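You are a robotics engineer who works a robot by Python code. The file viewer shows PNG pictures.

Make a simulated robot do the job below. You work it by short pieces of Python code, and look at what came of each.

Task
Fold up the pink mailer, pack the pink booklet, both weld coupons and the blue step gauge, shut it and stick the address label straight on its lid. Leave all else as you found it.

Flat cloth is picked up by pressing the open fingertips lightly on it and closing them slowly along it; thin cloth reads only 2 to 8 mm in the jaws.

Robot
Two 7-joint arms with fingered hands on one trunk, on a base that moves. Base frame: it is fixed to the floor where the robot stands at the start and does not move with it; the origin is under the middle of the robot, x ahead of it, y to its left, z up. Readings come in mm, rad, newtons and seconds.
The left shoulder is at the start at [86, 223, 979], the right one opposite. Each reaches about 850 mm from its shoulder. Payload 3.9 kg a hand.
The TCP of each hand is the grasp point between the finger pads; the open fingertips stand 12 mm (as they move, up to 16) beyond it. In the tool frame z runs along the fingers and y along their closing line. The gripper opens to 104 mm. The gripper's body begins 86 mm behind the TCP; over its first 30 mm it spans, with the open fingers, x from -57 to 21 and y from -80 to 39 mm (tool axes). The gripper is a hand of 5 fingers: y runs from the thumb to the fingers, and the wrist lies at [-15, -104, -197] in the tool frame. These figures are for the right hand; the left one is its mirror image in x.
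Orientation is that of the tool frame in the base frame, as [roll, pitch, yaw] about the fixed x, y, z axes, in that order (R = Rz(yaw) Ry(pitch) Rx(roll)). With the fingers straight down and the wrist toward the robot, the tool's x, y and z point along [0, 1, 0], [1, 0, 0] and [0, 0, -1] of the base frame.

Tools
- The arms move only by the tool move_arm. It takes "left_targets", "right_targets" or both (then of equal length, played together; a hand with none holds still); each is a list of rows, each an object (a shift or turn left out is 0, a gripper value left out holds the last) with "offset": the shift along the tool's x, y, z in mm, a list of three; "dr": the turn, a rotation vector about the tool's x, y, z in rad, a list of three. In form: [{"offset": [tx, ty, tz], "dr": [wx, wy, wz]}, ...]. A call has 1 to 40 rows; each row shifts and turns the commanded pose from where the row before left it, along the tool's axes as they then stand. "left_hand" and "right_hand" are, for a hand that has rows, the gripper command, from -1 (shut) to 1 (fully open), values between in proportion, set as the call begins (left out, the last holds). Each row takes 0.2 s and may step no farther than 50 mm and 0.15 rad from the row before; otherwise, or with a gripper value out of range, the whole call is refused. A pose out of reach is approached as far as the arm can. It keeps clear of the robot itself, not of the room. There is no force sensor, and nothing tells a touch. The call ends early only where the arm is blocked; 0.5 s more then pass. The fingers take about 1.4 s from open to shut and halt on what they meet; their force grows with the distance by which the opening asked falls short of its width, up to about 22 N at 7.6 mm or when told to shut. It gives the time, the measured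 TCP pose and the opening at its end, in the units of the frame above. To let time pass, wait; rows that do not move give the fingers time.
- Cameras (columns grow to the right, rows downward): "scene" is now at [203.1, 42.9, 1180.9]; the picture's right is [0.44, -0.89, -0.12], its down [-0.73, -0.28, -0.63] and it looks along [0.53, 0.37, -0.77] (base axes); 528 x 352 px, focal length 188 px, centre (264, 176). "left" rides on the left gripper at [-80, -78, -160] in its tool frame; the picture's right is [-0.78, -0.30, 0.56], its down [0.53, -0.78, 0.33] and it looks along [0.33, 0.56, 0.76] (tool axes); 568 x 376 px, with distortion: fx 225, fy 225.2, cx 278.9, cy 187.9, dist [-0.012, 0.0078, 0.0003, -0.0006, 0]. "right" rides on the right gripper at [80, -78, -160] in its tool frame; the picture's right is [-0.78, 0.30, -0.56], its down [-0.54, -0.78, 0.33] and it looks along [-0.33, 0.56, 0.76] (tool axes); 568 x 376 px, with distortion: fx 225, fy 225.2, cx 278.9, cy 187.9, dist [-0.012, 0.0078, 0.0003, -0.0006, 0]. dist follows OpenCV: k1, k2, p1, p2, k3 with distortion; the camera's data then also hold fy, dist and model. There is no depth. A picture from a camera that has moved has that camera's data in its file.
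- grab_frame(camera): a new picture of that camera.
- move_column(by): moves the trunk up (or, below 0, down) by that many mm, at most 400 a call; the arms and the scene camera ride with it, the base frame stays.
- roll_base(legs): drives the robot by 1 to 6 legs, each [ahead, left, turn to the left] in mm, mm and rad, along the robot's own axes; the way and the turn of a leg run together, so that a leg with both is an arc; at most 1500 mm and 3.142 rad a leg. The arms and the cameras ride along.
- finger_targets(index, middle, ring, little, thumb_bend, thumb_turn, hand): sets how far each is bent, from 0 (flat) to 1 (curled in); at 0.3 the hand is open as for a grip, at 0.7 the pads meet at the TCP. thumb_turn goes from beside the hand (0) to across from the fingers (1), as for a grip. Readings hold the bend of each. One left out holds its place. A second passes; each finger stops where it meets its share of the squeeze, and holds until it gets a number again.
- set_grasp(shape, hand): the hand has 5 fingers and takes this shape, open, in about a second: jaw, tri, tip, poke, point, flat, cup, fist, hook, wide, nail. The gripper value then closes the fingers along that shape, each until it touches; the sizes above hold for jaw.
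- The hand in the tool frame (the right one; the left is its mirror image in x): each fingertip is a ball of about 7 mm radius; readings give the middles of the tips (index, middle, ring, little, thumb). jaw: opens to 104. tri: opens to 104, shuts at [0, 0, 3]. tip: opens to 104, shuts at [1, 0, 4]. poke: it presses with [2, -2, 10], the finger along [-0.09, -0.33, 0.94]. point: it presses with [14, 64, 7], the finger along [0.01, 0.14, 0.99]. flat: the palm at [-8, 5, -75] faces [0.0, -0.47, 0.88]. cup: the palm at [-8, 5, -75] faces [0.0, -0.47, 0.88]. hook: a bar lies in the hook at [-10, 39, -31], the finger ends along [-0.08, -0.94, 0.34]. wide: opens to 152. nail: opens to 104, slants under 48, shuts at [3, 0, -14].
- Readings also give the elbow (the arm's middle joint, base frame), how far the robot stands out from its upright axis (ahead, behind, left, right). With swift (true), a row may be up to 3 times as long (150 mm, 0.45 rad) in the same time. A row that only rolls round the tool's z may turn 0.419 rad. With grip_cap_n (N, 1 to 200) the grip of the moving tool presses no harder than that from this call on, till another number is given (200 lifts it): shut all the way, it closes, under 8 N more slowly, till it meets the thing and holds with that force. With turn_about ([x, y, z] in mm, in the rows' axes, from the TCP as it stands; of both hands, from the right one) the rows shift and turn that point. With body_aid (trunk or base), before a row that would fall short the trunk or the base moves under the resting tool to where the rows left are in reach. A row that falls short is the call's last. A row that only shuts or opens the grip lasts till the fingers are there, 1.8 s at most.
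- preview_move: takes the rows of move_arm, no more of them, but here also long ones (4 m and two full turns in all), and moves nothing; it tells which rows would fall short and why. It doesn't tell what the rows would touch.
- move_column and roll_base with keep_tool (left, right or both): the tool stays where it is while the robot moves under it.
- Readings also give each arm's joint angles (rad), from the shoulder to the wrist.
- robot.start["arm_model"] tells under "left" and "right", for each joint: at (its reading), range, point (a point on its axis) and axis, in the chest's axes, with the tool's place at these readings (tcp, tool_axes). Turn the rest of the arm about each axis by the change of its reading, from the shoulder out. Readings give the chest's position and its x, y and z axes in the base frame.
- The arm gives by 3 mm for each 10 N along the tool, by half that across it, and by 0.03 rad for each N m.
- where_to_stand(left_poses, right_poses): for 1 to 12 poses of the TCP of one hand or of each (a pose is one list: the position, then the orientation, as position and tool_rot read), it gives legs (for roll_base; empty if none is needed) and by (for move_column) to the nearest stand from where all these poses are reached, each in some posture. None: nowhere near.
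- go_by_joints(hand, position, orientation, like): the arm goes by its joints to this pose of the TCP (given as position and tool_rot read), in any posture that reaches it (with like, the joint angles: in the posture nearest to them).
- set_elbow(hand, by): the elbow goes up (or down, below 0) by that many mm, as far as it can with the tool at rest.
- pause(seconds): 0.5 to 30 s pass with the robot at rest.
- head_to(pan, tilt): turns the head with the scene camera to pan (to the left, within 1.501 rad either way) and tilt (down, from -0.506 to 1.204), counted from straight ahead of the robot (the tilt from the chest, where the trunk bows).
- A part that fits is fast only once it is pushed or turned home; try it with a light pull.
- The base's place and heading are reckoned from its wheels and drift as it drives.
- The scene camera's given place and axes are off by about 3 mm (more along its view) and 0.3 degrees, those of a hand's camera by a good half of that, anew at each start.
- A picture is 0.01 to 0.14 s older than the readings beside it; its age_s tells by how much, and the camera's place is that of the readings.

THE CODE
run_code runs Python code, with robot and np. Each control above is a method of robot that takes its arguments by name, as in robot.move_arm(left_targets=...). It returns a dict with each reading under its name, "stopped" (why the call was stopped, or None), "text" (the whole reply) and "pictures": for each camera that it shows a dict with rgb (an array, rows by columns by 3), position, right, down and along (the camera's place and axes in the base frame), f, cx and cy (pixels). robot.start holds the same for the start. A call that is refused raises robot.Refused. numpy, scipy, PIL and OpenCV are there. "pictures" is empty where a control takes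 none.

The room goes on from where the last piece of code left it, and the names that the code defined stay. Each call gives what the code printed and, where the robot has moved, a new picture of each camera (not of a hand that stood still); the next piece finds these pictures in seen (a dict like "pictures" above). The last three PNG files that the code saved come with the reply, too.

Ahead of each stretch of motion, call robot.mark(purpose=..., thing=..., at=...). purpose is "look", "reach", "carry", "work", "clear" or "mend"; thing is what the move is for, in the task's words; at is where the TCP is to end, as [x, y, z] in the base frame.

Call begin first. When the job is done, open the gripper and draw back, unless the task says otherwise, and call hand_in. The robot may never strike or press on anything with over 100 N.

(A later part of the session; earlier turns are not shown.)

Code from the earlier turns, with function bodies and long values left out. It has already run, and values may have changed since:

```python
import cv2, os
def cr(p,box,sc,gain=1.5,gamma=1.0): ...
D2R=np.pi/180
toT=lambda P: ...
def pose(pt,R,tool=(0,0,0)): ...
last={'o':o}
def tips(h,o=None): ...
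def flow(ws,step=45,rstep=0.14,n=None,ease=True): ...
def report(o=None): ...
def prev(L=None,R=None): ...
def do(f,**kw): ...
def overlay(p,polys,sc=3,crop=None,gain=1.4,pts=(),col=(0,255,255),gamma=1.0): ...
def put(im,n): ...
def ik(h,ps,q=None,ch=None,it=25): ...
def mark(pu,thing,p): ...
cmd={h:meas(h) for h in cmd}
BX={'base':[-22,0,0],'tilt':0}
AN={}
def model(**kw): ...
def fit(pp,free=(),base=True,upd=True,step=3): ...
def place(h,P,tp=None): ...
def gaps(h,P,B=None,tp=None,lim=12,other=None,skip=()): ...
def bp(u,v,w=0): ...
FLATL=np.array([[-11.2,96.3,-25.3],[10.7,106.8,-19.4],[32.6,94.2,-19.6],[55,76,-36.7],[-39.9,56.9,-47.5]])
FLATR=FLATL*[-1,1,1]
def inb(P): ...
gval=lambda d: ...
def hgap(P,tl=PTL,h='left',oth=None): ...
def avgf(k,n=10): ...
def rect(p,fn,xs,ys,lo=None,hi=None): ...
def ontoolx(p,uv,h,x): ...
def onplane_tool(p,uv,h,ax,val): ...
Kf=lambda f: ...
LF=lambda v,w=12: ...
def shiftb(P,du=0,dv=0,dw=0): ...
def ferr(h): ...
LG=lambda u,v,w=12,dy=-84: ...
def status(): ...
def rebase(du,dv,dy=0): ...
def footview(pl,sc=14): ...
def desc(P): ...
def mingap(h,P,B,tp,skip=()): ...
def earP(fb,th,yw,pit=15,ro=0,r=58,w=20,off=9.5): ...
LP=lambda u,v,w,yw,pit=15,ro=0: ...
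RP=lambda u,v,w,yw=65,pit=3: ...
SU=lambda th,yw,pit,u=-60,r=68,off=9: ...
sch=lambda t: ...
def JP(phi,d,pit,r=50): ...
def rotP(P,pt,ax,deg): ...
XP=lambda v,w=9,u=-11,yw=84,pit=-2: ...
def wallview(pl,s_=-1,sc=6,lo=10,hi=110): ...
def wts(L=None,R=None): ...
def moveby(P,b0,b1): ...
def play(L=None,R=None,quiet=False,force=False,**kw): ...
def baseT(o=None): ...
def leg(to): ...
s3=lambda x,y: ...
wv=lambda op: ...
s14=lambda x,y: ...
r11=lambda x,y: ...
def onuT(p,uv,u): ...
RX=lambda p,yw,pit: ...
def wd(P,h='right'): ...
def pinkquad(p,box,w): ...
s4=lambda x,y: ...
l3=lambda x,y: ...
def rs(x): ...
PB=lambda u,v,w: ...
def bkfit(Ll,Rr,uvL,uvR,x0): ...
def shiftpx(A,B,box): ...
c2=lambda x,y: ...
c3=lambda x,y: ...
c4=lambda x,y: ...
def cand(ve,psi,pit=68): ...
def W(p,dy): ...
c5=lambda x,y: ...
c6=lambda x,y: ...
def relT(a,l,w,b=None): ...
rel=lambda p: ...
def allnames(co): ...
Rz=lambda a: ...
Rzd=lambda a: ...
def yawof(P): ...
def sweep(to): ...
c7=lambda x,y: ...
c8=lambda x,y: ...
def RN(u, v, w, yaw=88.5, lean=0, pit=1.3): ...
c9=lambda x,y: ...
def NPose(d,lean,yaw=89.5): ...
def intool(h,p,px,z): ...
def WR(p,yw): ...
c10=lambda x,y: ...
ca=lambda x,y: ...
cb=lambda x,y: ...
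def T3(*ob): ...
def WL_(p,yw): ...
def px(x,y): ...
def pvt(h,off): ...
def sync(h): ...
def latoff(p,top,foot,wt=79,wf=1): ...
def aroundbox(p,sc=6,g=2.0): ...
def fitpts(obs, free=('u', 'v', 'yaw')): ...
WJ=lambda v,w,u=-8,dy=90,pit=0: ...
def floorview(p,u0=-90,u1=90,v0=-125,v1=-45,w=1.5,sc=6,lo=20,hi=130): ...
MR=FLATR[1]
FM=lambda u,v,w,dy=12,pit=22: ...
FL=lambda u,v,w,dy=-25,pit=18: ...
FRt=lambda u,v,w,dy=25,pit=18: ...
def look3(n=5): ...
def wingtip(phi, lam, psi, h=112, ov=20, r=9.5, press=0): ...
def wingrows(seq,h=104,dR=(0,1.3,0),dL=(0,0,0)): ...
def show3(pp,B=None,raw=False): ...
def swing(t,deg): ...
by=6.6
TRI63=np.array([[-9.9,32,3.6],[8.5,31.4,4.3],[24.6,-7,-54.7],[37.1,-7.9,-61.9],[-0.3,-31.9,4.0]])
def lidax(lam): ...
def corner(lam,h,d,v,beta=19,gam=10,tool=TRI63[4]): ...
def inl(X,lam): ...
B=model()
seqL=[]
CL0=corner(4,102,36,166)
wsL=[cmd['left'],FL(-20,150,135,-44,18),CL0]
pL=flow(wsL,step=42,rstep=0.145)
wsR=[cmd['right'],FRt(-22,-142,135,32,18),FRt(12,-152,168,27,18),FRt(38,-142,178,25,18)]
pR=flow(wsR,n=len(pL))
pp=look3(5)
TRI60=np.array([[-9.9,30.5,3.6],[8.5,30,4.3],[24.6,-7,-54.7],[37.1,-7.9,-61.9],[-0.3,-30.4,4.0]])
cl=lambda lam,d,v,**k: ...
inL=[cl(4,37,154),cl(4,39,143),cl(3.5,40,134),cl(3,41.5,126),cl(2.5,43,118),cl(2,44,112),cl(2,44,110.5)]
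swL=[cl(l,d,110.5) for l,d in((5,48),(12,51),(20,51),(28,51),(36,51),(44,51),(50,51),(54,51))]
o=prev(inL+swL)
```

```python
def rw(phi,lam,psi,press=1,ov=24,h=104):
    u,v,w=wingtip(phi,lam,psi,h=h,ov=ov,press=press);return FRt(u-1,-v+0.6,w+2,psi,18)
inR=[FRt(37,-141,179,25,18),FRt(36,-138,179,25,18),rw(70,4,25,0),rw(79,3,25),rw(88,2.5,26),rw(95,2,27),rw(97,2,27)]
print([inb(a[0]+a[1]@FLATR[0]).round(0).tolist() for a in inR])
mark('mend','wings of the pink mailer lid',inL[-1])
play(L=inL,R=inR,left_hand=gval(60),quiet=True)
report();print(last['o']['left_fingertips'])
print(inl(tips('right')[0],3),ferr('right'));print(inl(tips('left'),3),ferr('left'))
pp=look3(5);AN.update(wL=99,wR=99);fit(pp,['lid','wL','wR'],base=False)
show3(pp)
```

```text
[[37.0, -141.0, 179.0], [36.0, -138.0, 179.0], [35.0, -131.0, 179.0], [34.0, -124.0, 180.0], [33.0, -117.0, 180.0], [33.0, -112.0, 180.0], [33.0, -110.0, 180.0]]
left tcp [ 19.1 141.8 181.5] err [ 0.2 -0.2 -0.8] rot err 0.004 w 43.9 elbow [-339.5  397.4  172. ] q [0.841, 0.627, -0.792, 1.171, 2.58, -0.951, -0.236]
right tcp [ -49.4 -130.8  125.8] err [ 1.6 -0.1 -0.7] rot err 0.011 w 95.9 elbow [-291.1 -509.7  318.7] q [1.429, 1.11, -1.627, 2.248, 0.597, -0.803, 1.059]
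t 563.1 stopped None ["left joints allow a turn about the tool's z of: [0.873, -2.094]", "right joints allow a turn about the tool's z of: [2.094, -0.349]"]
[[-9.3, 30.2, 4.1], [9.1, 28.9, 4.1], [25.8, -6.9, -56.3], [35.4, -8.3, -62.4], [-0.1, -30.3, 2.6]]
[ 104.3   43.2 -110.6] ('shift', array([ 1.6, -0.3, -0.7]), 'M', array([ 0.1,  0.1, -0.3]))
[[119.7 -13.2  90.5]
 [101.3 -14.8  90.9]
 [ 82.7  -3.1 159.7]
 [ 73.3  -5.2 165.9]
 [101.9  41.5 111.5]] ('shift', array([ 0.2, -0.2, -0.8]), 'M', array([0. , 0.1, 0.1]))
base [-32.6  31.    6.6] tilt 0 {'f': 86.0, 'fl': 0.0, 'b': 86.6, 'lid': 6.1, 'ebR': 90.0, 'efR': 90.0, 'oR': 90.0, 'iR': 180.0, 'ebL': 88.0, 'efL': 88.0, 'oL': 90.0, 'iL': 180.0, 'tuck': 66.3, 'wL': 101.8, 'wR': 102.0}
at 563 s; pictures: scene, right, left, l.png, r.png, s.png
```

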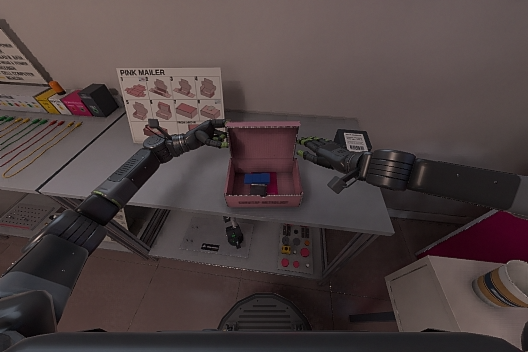

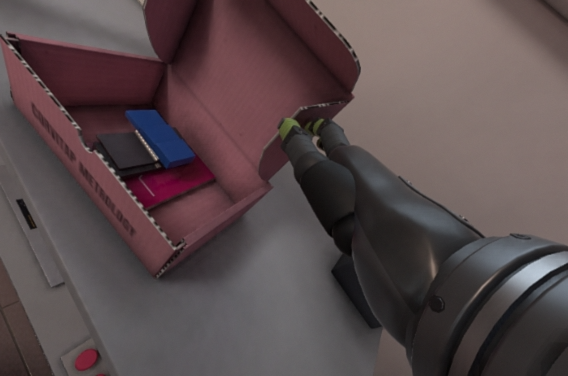

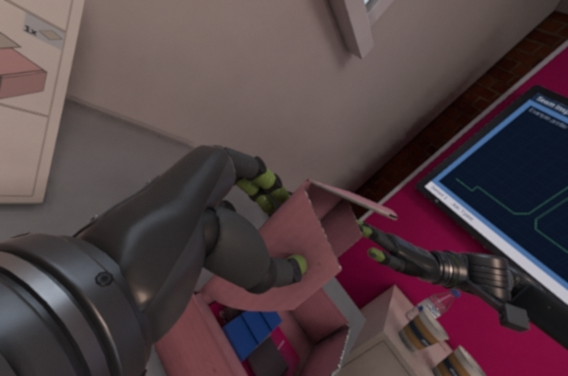

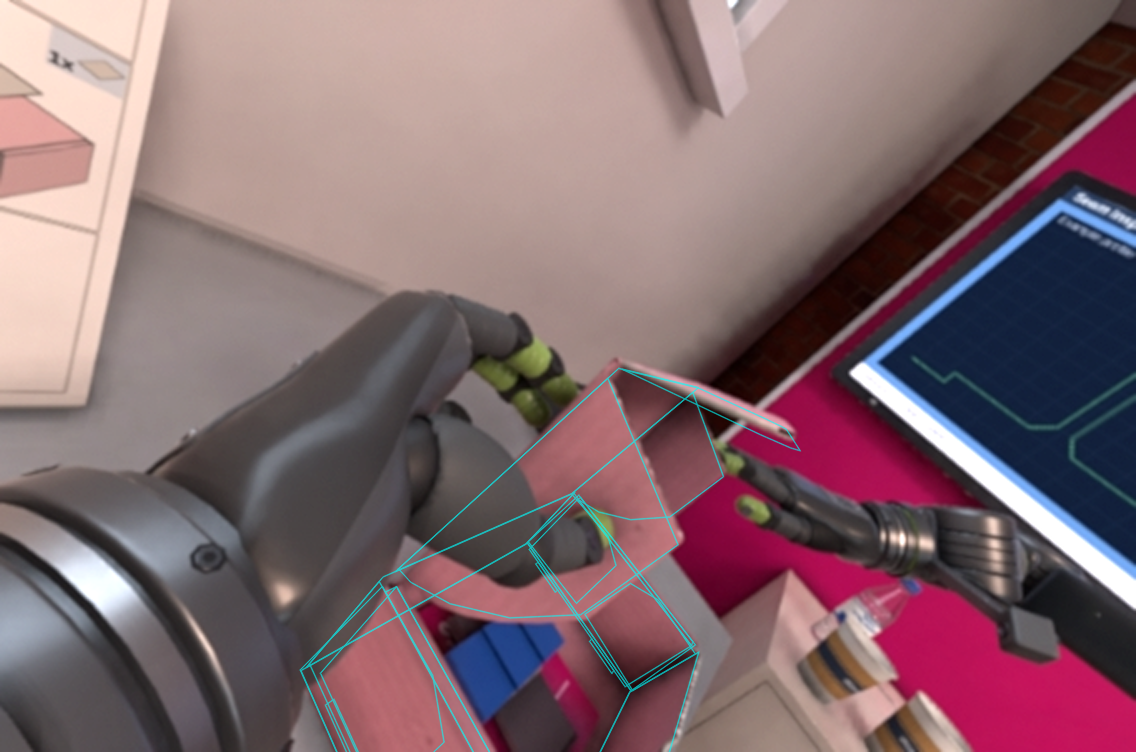

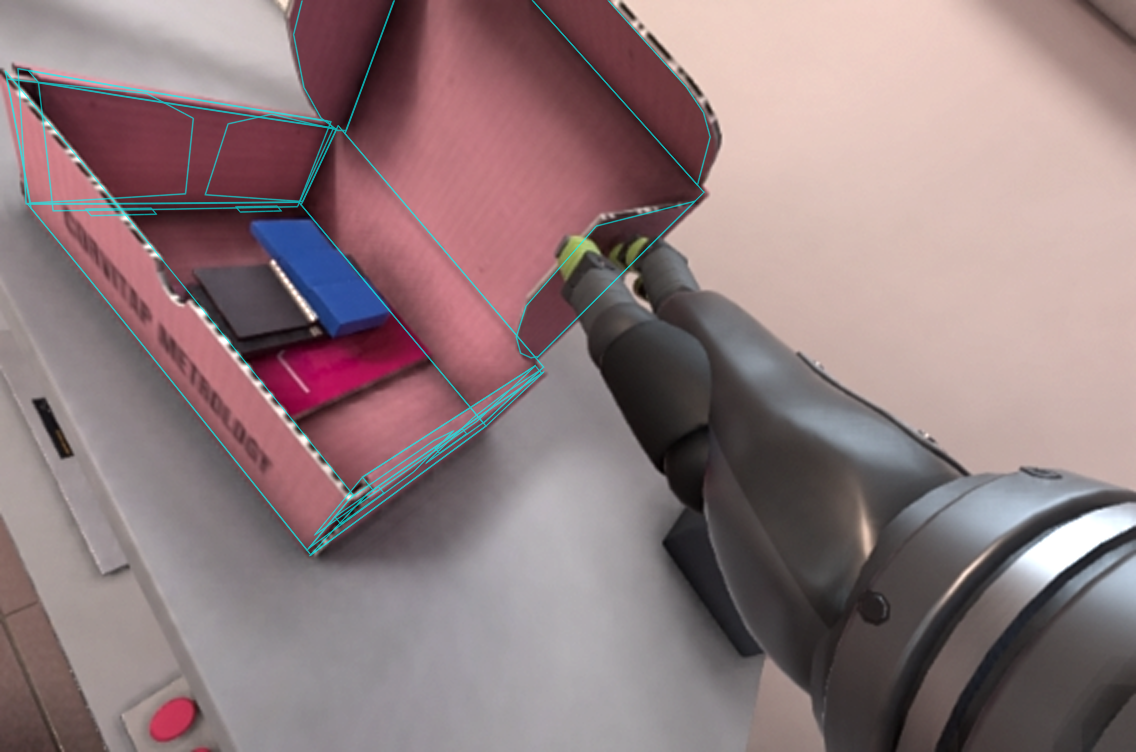

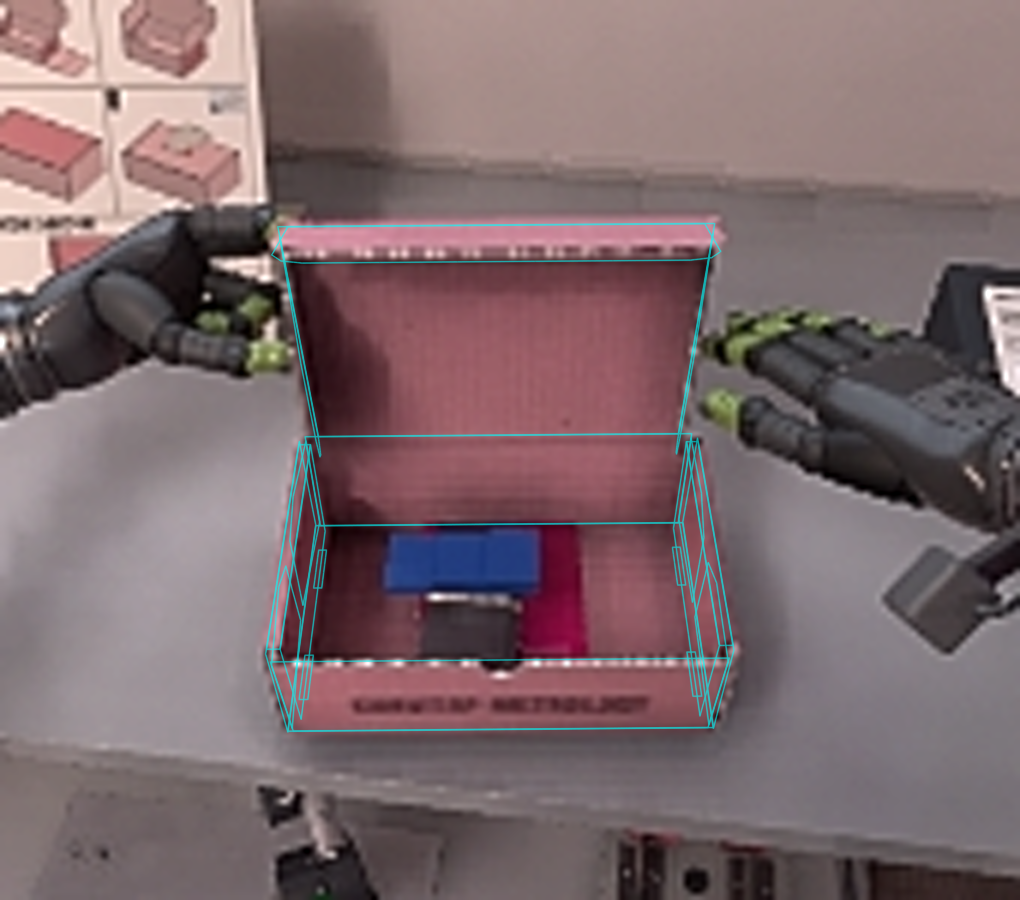

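```python
tR=inb(cmd['right'][0]+cmd['right'][1]@FLATR[0]);print(tR)
def rsw(lam): return FRt(*swing(tR,lam-2+min((lam-2)*0.25,2.0)),27+max(lam-2,0)/52*8,18)
lams=(5,11,17,23,29,35)
L=[cl(l,46 if l==5 else 47.5,110.5) for l in lams];R=[rsw(l) for l in lams]
mark('work','pink mailer lid, wings into the box',cl(54,47.5,110.5))
play(L=L,R=R,quiet=True)
report()
print(inl(tips('right')[0],35),ferr('right'));print(inl(tips('left'),35),ferr('left'))
pp=look3(5);AN.update(lid=38);fit(pp,['lid','tuck'])
show3(pp)
```

```text
[  32.7 -110.5  180.4]
left tcp [-37.6 134.6 154.7] err [ 1.  -0.8  1.4] rot err 0.002 w 45.8 elbow [-376.3  373.8  104.5] q [0.569, 0.529, -0.438, 1.297, 2.435, -1.114, -0.771]
right tcp [ -96.9 -140.9   77.6] err [-0.4  1.  -1.8] rot err 0.007 w 95.9 elbow [-320.  -529.9  300.5] q [1.272, 1.213, -1.665, 2.323, 0.4, -0.665, 1.068]
t 565.1 stopped None ["left joints allow a turn about the tool's z of: [1.047, -3.316]", "right joints allow a turn about the tool's z of: [1.92, -0.349]"]
[ 103.1   52.7 -108.8] ('shift', array([-0.3,  1.1, -1.8]), 'M', array([ 0.2, -0.1,  0. ]))
[[121.5  -9.2  89.6]
 [103.8 -12.5  90.3]
 [ 84.3   0.3 159. ]
 [ 75.   -2.  165.2]
 [101.8  46.5 111.3]] ('shift', array([ 0.9, -0.9,  1.4]), 'M', array([ 0. , -0. ,  0.1]))
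base [-33.2  32.4   6.6] tilt 0 {'f': 86.0, 'fl': 0.0, 'b': 86.6, 'lid': 35.9, 'ebR': 90.0, 'efR': 90.0, 'oR': 90.0, 'iR': 180.0, 'ebL': 88.0, 'efL': 88.0, 'oL': 90.0, 'iL': 180.0, 'tuck': 70.8, 'wL': 101.8, 'wR': 102.0}
at 565 s; pictures: scene, right, left, l.png, r.png, s.png
```

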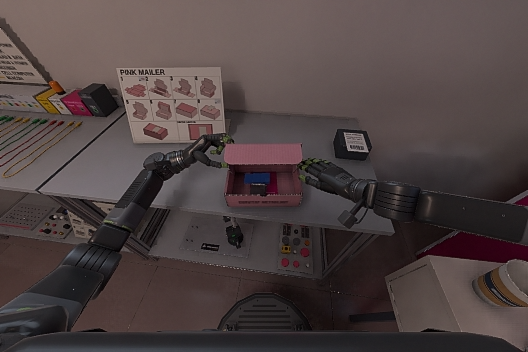

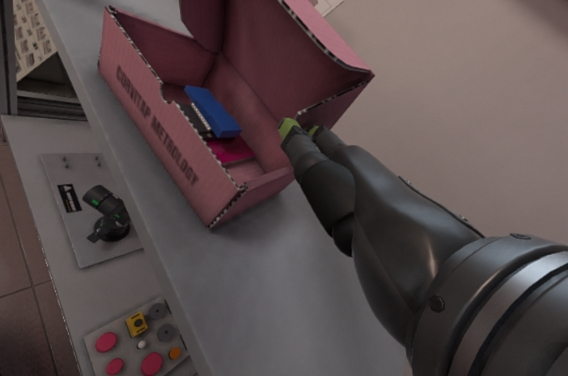

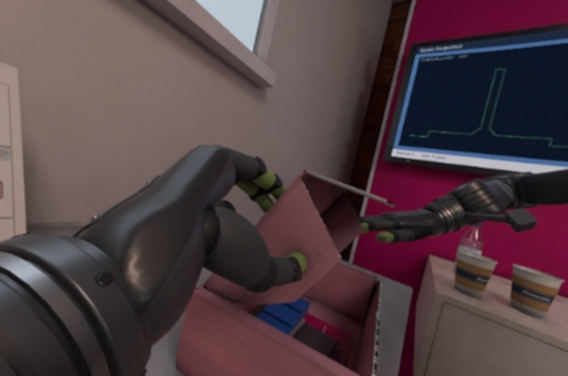

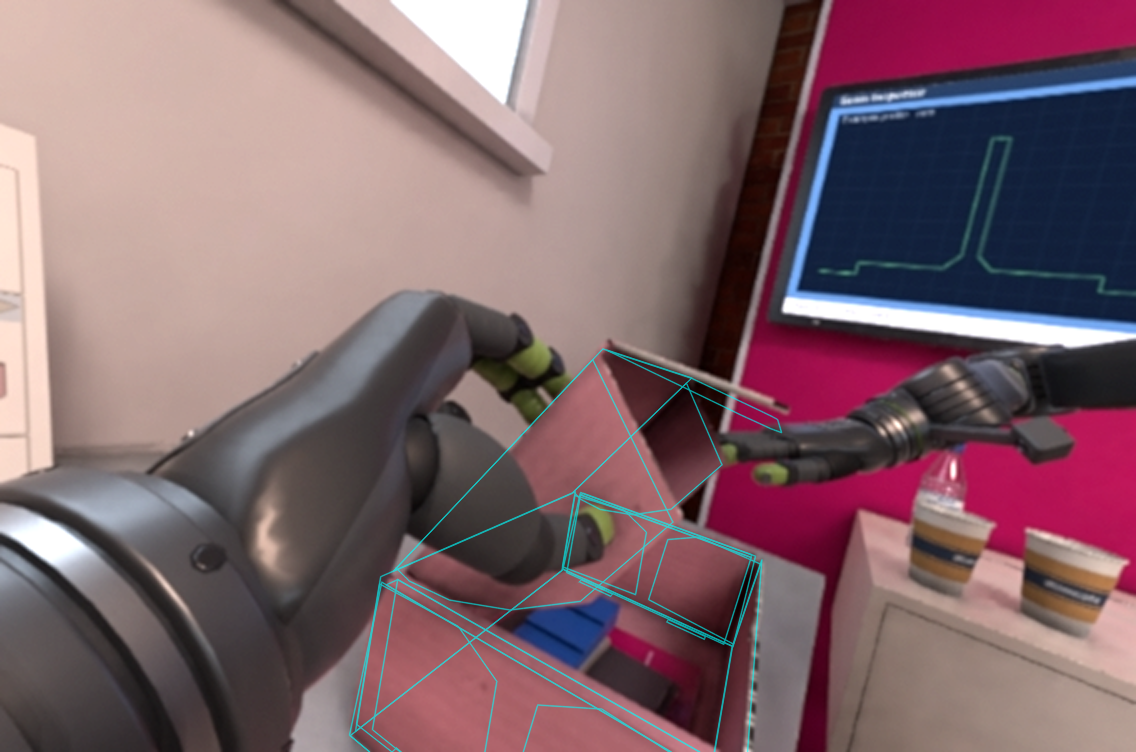

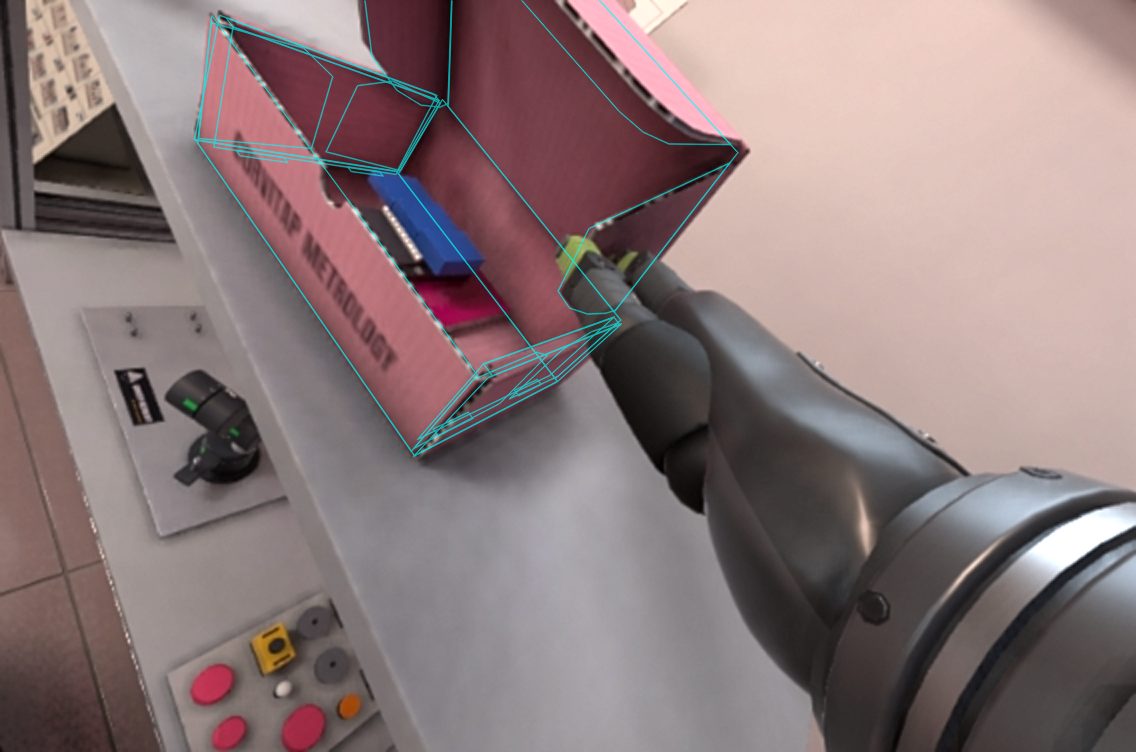

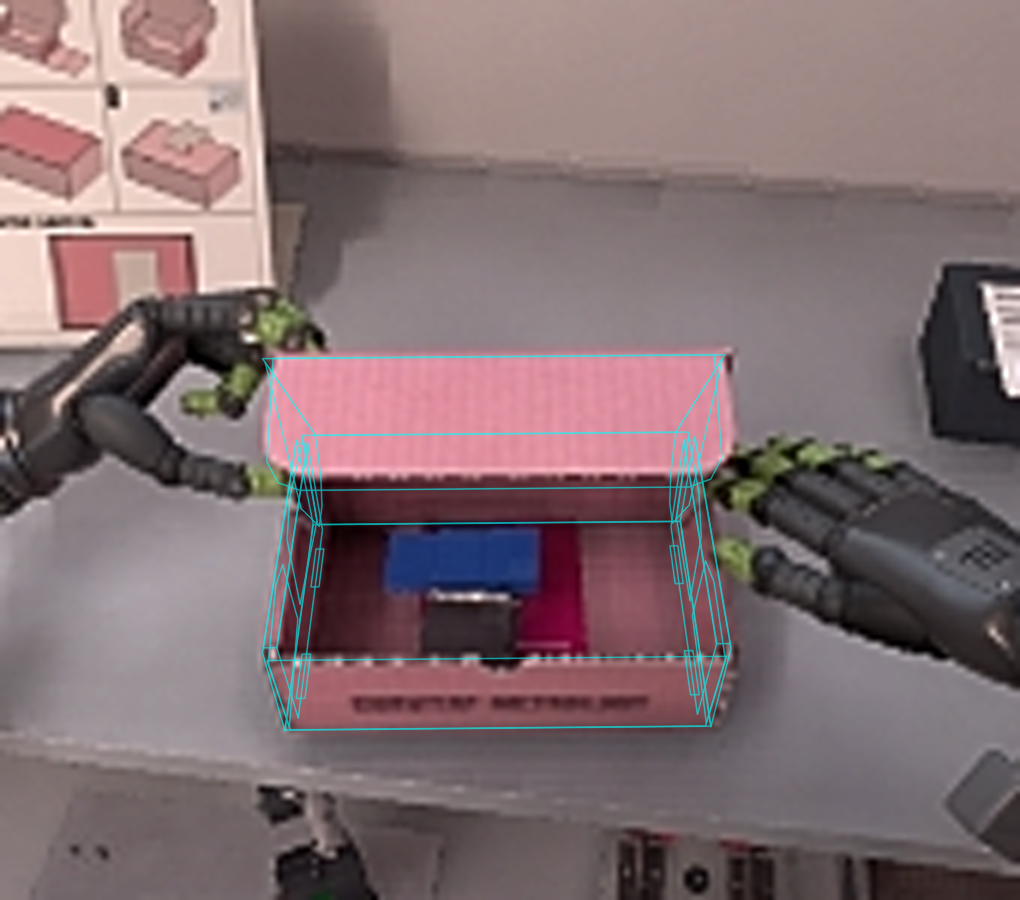

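```python
BX['base']=[-32.9,31.4,6.6];AN['tuck']=64
FTL=(TRI60[0]+TRI60[1])/2
def top(lam,beta,gam,h=112,v=90,d=-7.0): return corner(lam,h,d,v,beta=beta,gam=gam,tool=FTL)
print(inl(cmd['left'][0]+cmd['left'][1]@FTL,35))
def tuckpt(lam,th,rho=42,off=8.5):
    C=np.array([82-153*np.sin(lam*D2R),76+153*np.cos(lam*D2R)]);A=(90+lam+th)*D2R
    return C+rho*np.array([np.cos(A),np.sin(A)])+off*np.array([np.sin(A),-np.cos(A)])
def TK(lam,th,v=-15,dy=18,pit=18,rho=42,off=8.5):
    q=tuckpt(lam,th,rho,off);return FM(q[0],v,q[1],dy,pit)
L1=[cl(l,47.5,110.5) for l in(41,47,52,56)];R1=[rsw(l) for l in(39,44,49,52)]
R2=flow([R1[-1],FRt(-45,-138,118,33,18),FRt(-85,-128,165,26,18),FM(-98,-60,178,20,18),TK(54,64,off=20)],step=36)
L2=flow([L1[-1],top(56.5,38,4,d=-8),top(57,56,0,d=-7.5)],n=len(R2))
Bq=model(lid=57.4,wL=91,wR=91)
for a,b in zip(R1[-1:]+R2,L1[-1:]+L2): print(inb(a[0]+a[1]@MR).round(0),gaps('right',a,Bq,FLATR,14),wd(a),'|',inl(TRI60@b[1].T+b[0],56.5)[[0,1,4]].tolist(),gaps('left',b,Bq,TRI60,10),wd(b,'left'),hgap(a,FLATR,'right',place('left',b,TRI60))[0])
R3=[TK(54,t) for t in(64,74,84,94,102)]+[TK(l,102) for l in(59,64,68)]
for a,l in zip(R3[-4:],(54,59,64,68)): print(inb(a[0]+a[1]@MR).round(0),gaps('right',a,model(lid=l+3.4,tuck=102,wL=91,wR=91),FLATR,16),wd(a))
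o=prev(L1+L2+[top(57,56,0)]*5+[top(l,56,0) for l in(62,67,71,78,85,92)],R1+R2+R3)
```

```text
[112.2  -9.1  90.4]
[  -8. -122.   99.] ['wR-i3 -5'] 297 | [[121.4, -8.7, 91.1], [103.1, -11.1, 90.6], [102.4, 46.6, 110.5]] ['lid-i3 -4', 'wL-t2 -5'] 535 194
[ -16. -142.  107.] [] 287 | [[121.4, -8.6, 90.9], [103.1, -10.7, 90.4], [103.3, 46.0, 113.1]] ['lid-i3 -4', 'wL-t2 -3'] 534 212
[ -31. -150.  126.] [] 261 | [[121.4, -8.4, 90.7], [103.1, -10.0, 90.2], [104.8, 44.7, 117.2]] ['lid-i3 -4', 'wL-t2 2'] 534 219
[ -52. -147.  152.] [] 222 | [[121.4, -8.2, 90.4], [103.0, -9.3, 90.0], [106.1, 43.0, 121.2]] ['lid-i3 -4', 'wL-t2 6'] 534 217
[ -70. -139.  165.] [] 192 | [[121.3, -7.9, 90.2], [102.9, -8.7, 89.9], [107.5, 41.0, 125.1]] ['lid-i3 -4', 'wL-i3 9'] 535 214
[ -85. -116.  172.] [] 170 | [[121.3, -7.6, 90.1], [102.8, -8.0, 89.8], [108.7, 38.7, 128.8]] ['lid-i3 -5', 'wL-i3 10'] 537 199
[-96. -85. 177.] [] 161 | [[121.3, -7.3, 90.0], [102.9, -7.3, 89.8], [109.6, 35.9, 132.3]] ['lid-i3 -5'] 541 177
[-98. -57. 178.] [] 170 | [[121.3, -7.1, 89.9], [102.9, -6.8, 89.8], [110.3, 32.8, 135.6]] ['lid-i3 -5'] 545 153
[-92. -29. 170.] [] 193 | [[121.3, -6.9, 89.9], [102.9, -6.4, 89.9], [111.0, 29.3, 138.8]] ['lid-i3 -5'] 549 128
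[-88. -15. 164.] ['tuck-r3 13'] 207 | [[121.3, -6.9, 90.0], [102.9, -6.2, 90.0], [111.4, 27.4, 140.3]] ['lid-i3 -5'] 552 114
[-67. -15. 131.] ['tuck-m3 3'] 236
[-71. -15. 118.] ['tuck-m3 3'] 239
[-74. -15. 104.] ['tuck-m3 3'] 244
[-76. -15.  93.] ['f-r3 7', 'tuck-m3 3'] 250
right hand would fall short: row 7, 8, 9, 10, 11, 12 (row 7: joint 4 at its end (1 is at the shoulder); short by 10.0 mm and 0.017 rad; another posture of the arm reaches the last pose; with body_aid the robot looks for a place from which the rows are in reach)
left fingertips at the last pose, as now bent (base frame): [[382.0, 222.0, 963.0], [398.0, 231.0, 963.0], [381.0, 295.0, 992.0], [389.0, 304.0, 997.0], [367.0, 273.0, 929.0]]
right fingertips at the last pose, as now bent (base frame): [[372.0, 120.0, 977.0], [397.0, 112.0, 976.0], [405.0, 90.0, 978.0], [404.0, 58.0, 983.0], [320.0, 108.0, 988.0]]
at 565 s; pictures: scene
```

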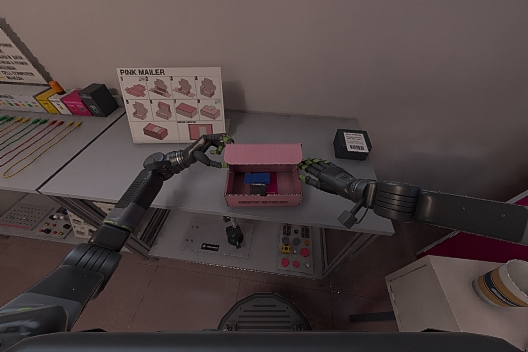

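```python
R2=flow([R1[-1],FRt(-38,-142,118,38,12),FRt(-68,-135,168,36,-10),FM(-92,-70,182,27,-19),TK(54,64,-18,20,-18,off=20)],step=36)
L2=flow([L1[-1],top(56.5,38,4,d=-8.5),top(57,56,0,d=-8.5)],n=len(R2))
for a,b in zip(R1[-1:]+R2,L1[-1:]+L2): print(inb(a[0]+a[1]@MR).round(0),gaps('right',a,Bq,FLATR,16),wd(a),'|',hgap(a,FLATR,'right',place('left',b,TRI60))[:3])
R3=[TK(54,t,-18,20,p_) for t,p_ in((64,-17),(74,-15),(84,-12),(94,-10),(102,-8))]+[TK(l,102,-18,20,p_) for l,p_ in((59,-7),(64,-6),(68,-5))]
for a,l in zip(R3[-4:],(54,59,64,68)): print(inb(a[0]+a[1]@MR).round(0),gaps('right',a,model(lid=l+3.4,tuck=102,wL=91,wR=91),FLATR,16),wd(a),inb(FLATR@a[1].T+a[0]).round(0)[:4].tolist())
o=prev(L1+L2+[top(57,56,0)]*5+[top(l,56,0) for l in(62,67,71,78,85,92)],R1+R2+R3)
```

```text
[  -8. -122.   99.] ['wR-i3 -5'] 297 | (194, 'i3', 'm3')
[ -11. -138.  104.] ['wR-i3 12'] 298 | (210, 'i3', 'i3')
[ -15. -152.  114.] [] 298 | (222, 'i3', 'i3')
[ -19. -151.  128.] [] 291 | (219, 'i3', 'i3')
[ -30. -149.  145.] [] 287 | (217, 'i3', 'i3')
[ -43. -148.  159.] [] 288 | (218, 'i3', 'i3')
[ -56. -144.  167.] [] 284 | (217, 'i3', 'i3')
[ -70. -127.  176.] [] 275 | (205, 'i3', 'i3')
[ -84. -101.  182.] [] 273 | (186, 'i3', 'i3')
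[-91. -75. 183.] [] 281 | (167, 'i3', 'i3')
[-92. -53. 180.] [] 287 | (148, 'i3', 'i3')
[-90. -30. 171.] [] 294 | (126, 'i3', 'i3')
[-88. -18. 164.] ['tuck-m3 14'] 300 | (115, 'i3', 'i3')
[-67. -18. 131.] ['tuck-m3 3'] 275 [[-83.0, -1.0, 138.0], [-67.0, -18.0, 131.0], [-71.0, -43.0, 133.0], [-78.0, -69.0, 152.0]]
[-71. -18. 118.] ['tuck-m3 3'] 269 [[-87.0, -1.0, 125.0], [-71.0, -18.0, 118.0], [-75.0, -43.0, 120.0], [-82.0, -69.0, 139.0]]
[-74. -18. 104.] ['tuck-m3 3'] 265 [[-91.0, -1.0, 111.0], [-74.0, -18.0, 104.0], [-78.0, -43.0, 106.0], [-86.0, -69.0, 125.0]]
[-76. -18.  93.] ['f-m3 12', 'tuck-m3 3'] 263 [[-92.0, -1.0, 100.0], [-76.0, -18.0, 93.0], [-80.0, -43.0, 95.0], [-88.0, -70.0, 113.0]]
every row is in reach
left fingertips at the last pose, as now bent (base frame): [[382.0, 222.0, 963.0], [397.0, 231.0, 963.0], [381.0, 295.0, 992.0], [389.0, 304.0, 997.0], [367.0, 273.0, 929.0]]
right fingertips at the last pose, as now bent (base frame): [[374.0, 117.0, 982.0], [398.0, 109.0, 977.0], [408.0, 88.0, 982.0], [411.0, 59.0, 996.0], [328.0, 110.0, 1009.0]]
at 565 s; pictures: scene
```

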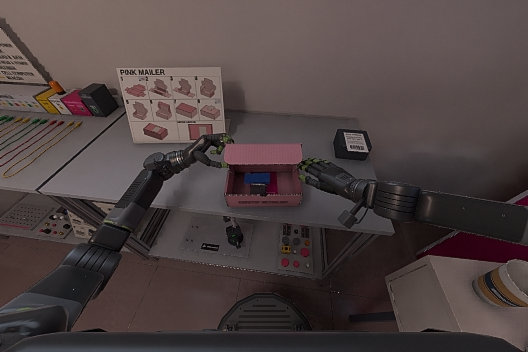

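```python
play(L=L1,R=R1,quiet=True)
print(inl(tips('right')[0],54),inl(tips('left'),54)[[0,1,4]].tolist(),toT(last['o']['left_elbow']).round(0))
mark('reach','tuck flap of the pink mailer',R2[-1])
play(L=L2,R=R2,quiet=True)
report()
print(inb(tips('right')).round(1),ferr('right'));print(inl(tips('left'),55),ferr('left'))
pp=look3(5);AN.update(lid=58,wL=91,wR=91);fit(pp,['lid','tuck'])
show3(pp)
```

```text
[ 103.7   47.6 -111.4] [[121.1, -4.3, 90.3], [103.8, -9.8, 90.3], [99.7, 49.1, 111.3]] [-386.  358.   91.]
left tcp [-59.  146.2 132.3] err [ 1.4 -0.1  0. ] rot err 0.002 w 44.8 elbow [-312.   384.6  180.8] q [0.922, 0.562, -0.691, 1.15, 2.154, -1.515, -0.796]
right tcp [-222.2  -33.4  178.6] err [-2.7  1.8  0.2] rot err 0.005 w 0.0 elbow [-185.6 -357.9  440.2] q [1.923, 0.511, -1.679, 2.293, 1.504, -1.377, 1.449]
t 570.0 stopped None ["left joints allow a turn about the tool's z of: [0.698, -3.491]", "right joints allow a turn about the tool's z of: [2.443, -4.014]"]
[[-106.3    2.3  171.6]
 [ -91.2  -16.8  164.1]
 [ -91.7  -39.3  171.1]
 [ -99.5  -64.2  188.7]
 [-145.8   18.9  205.8]] ('shift', array([-2.5,  2.1,  0.2]), 'M', array([-0.1,  0.1,  0. ]))
[[118.8  -4.4  90.5]
 [101.7  -6.3  89.8]
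 [ 85.5 -35.4 154.2]
 [ 76.1 -40.  158.8]
 [109.5  27.3 139.9]] ('shift', array([ 1.4, -0.3,  0. ]), 'M', array([-0.1,  0. , -0. ]))
base [-33.9  31.6   6.3] tilt 0 {'f': 86.0, 'fl': 0.0, 'b': 86.6, 'lid': 56.9, 'ebR': 90.0, 'efR': 90.0, 'oR': 90.0, 'iR': 180.0, 'ebL': 88.0, 'efL': 88.0, 'oL': 90.0, 'iL': 180.0, 'tuck': 64.3, 'wL': 91.0, 'wR': 91.0}
at 570 s; pictures: scene, right, left, l.png, r.png, s.png
```

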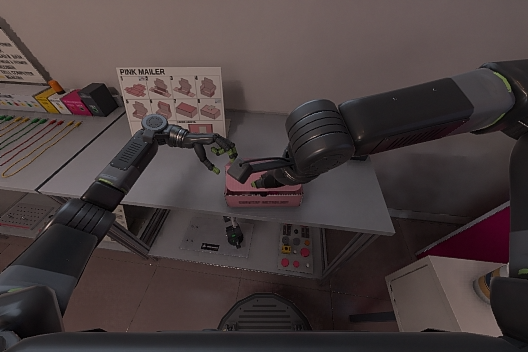

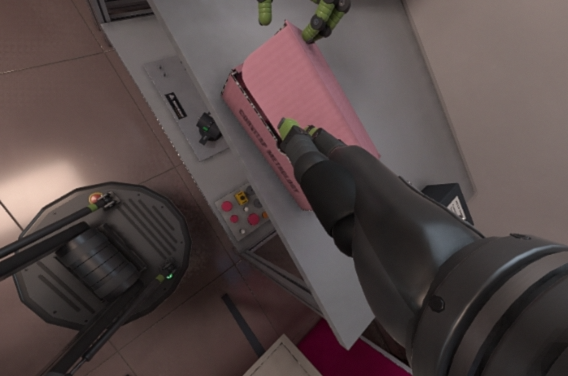

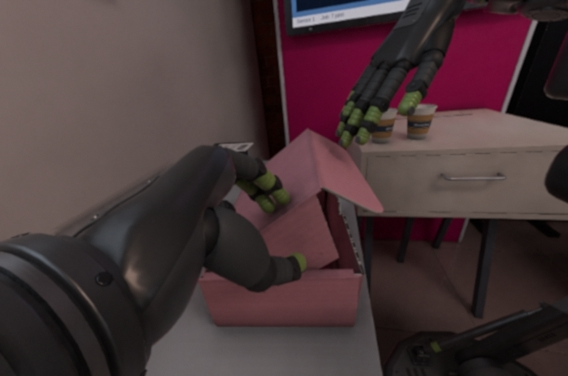

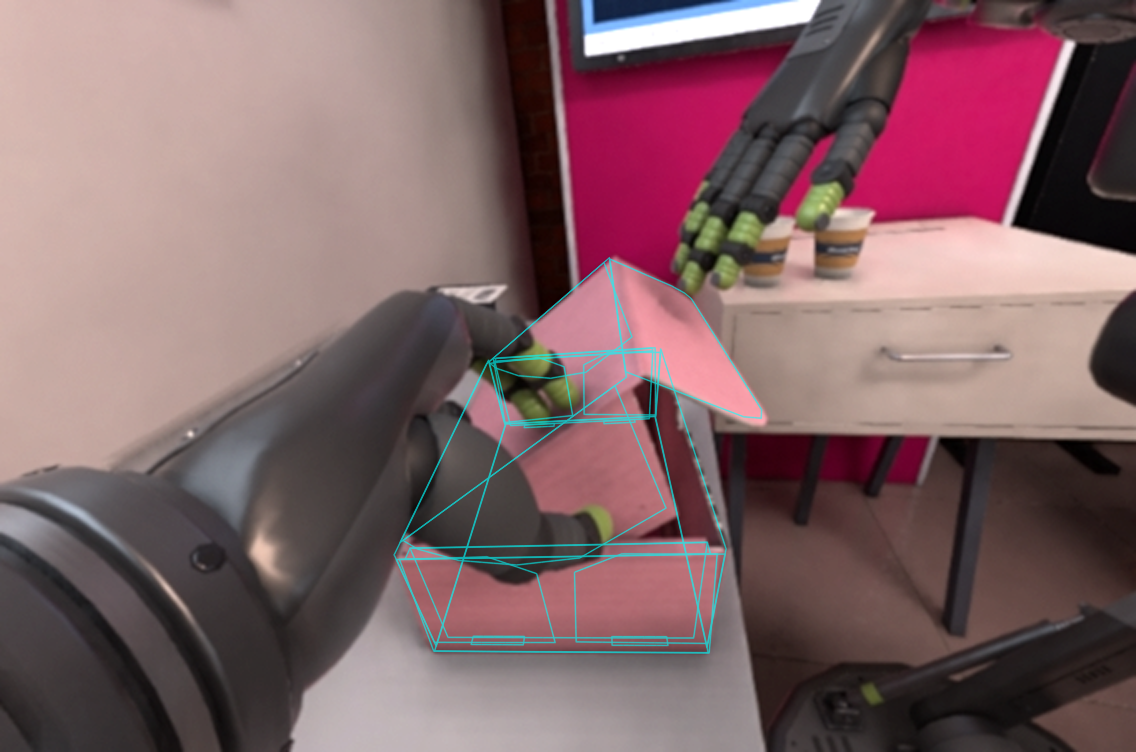

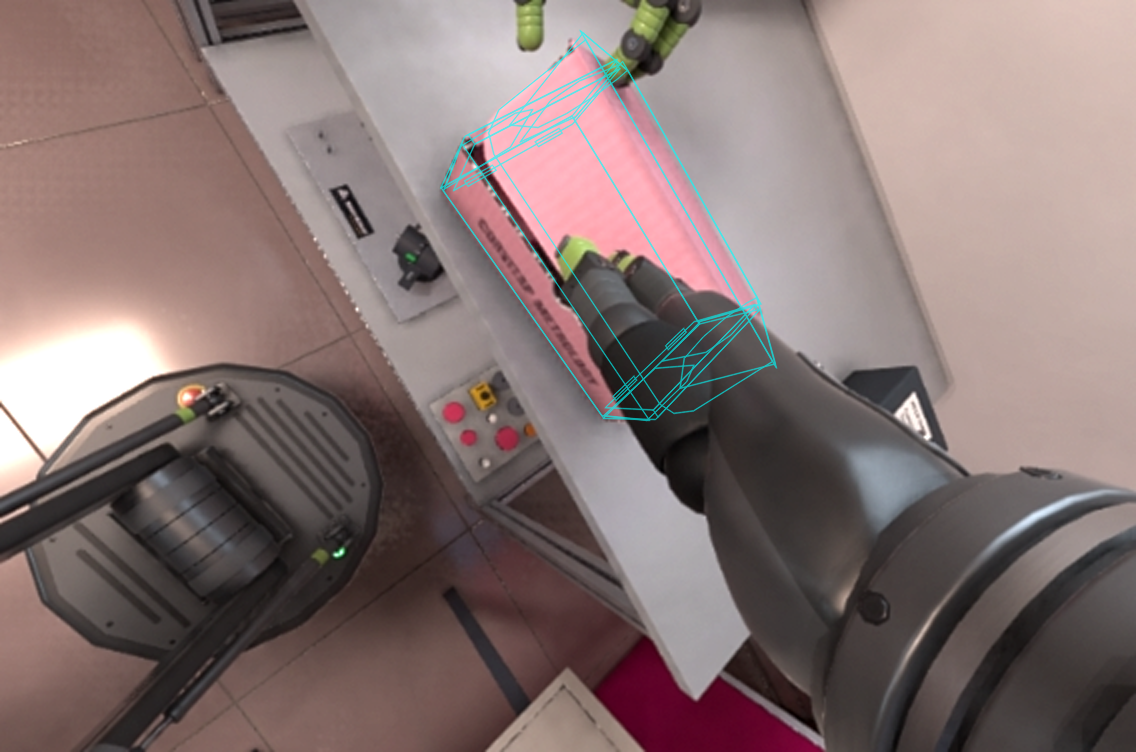

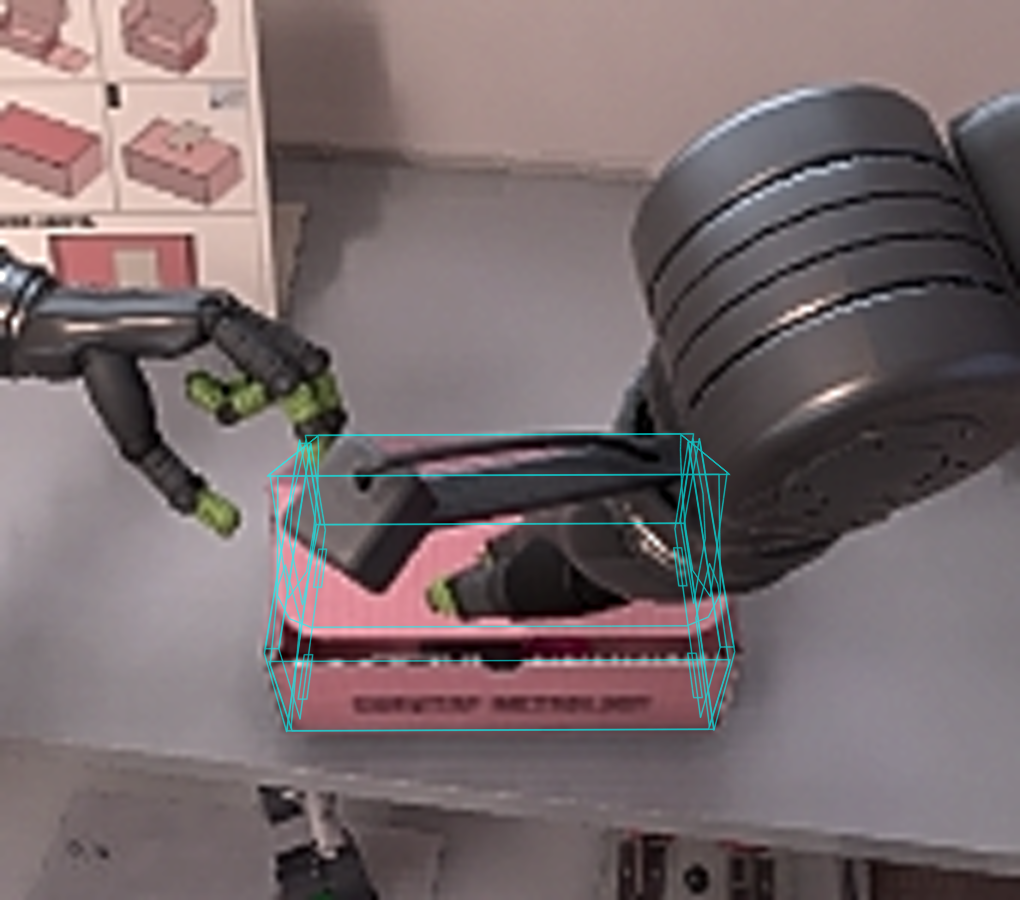

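```python
BX['base']=[-33.4,31.5,6.5];by=6.5
R3=[TK(54,t,-18,20,p_,off=of) for t,p_,of in((64,-17,8.5),(74,-15,7),(84,-12,6),(94,-10,5),(101,-8,4.5))]
mark('work','tuck flap of the pink mailer',R3[-1])
play(R=R3,quiet=True)
print(inb(tips('right')).round(1),ferr('right'));print(inl(tips('left'),55)[[0,1,4]],ferr('left'))
pp=look3(5);AN.update(tuck=100)
def sideview(pl,vv=100,sc=5,lo=10,hi=140,u0=-130,u1=100,w0=-10,w1=190):
    xs=np.arange(u0,u1,1/sc);ys=np.arange(w1,w0,-1/sc)
    im=np.ascontiguousarray(rect(pl,lambda a,b:np.c_[a,np.full_like(a,vv),b],xs,ys,lo,hi))
    for u in range(u0+10,u1,20):
        x=int((u-u0)*sc);cv2.line(im,(x,0),(x,12),(0,255,255),1);cv2.putText(im,str(u),(x-12,26),0,0.4,(0,255,255))
    for w in range(w0+10,w1,20):
        y=int((w1-w)*sc);cv2.line(im,(0,y),(12,y),(0,255,255),1);cv2.putText(im,str(w),(14,y+4),0,0.4,(0,255,255))
    return im
B=model()
put(overlay(pp['left'],{k:B[k] for k in('lid','tuck','f','oL')},5,(230,110,420,335),1.9),'l.png');put(cr(pp['left'],(230,110,420,335),5,1.9),'l0.png')
put(overlay(pp['right'],{k:B[k] for k in('lid','tuck','f','oL')},3,(170,0,450,260),1.7),'r.png')
```

```text
[[ -84.4    0.7  137.9]
 [ -71.   -17.4  130.9]
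 [ -69.4  -40.7  137.1]
 [ -79.9  -66.8  151.4]
 [-129.4   15.   165.8]] ('shift', array([-3.7,  0.5,  0.8]), 'M', array([ 0.2, -0.3,  0.2]))
[[120.4  -3.7  91. ]
 [103.1  -5.4  90.3]
 [110.9  28.2 140.4]] ('shift', array([-0.5,  0.4,  0.1]), 'M', array([-0. ,  0. , -0.1]))
at 571 s; pictures: scene, right, l.png, l0.png, r.png
```

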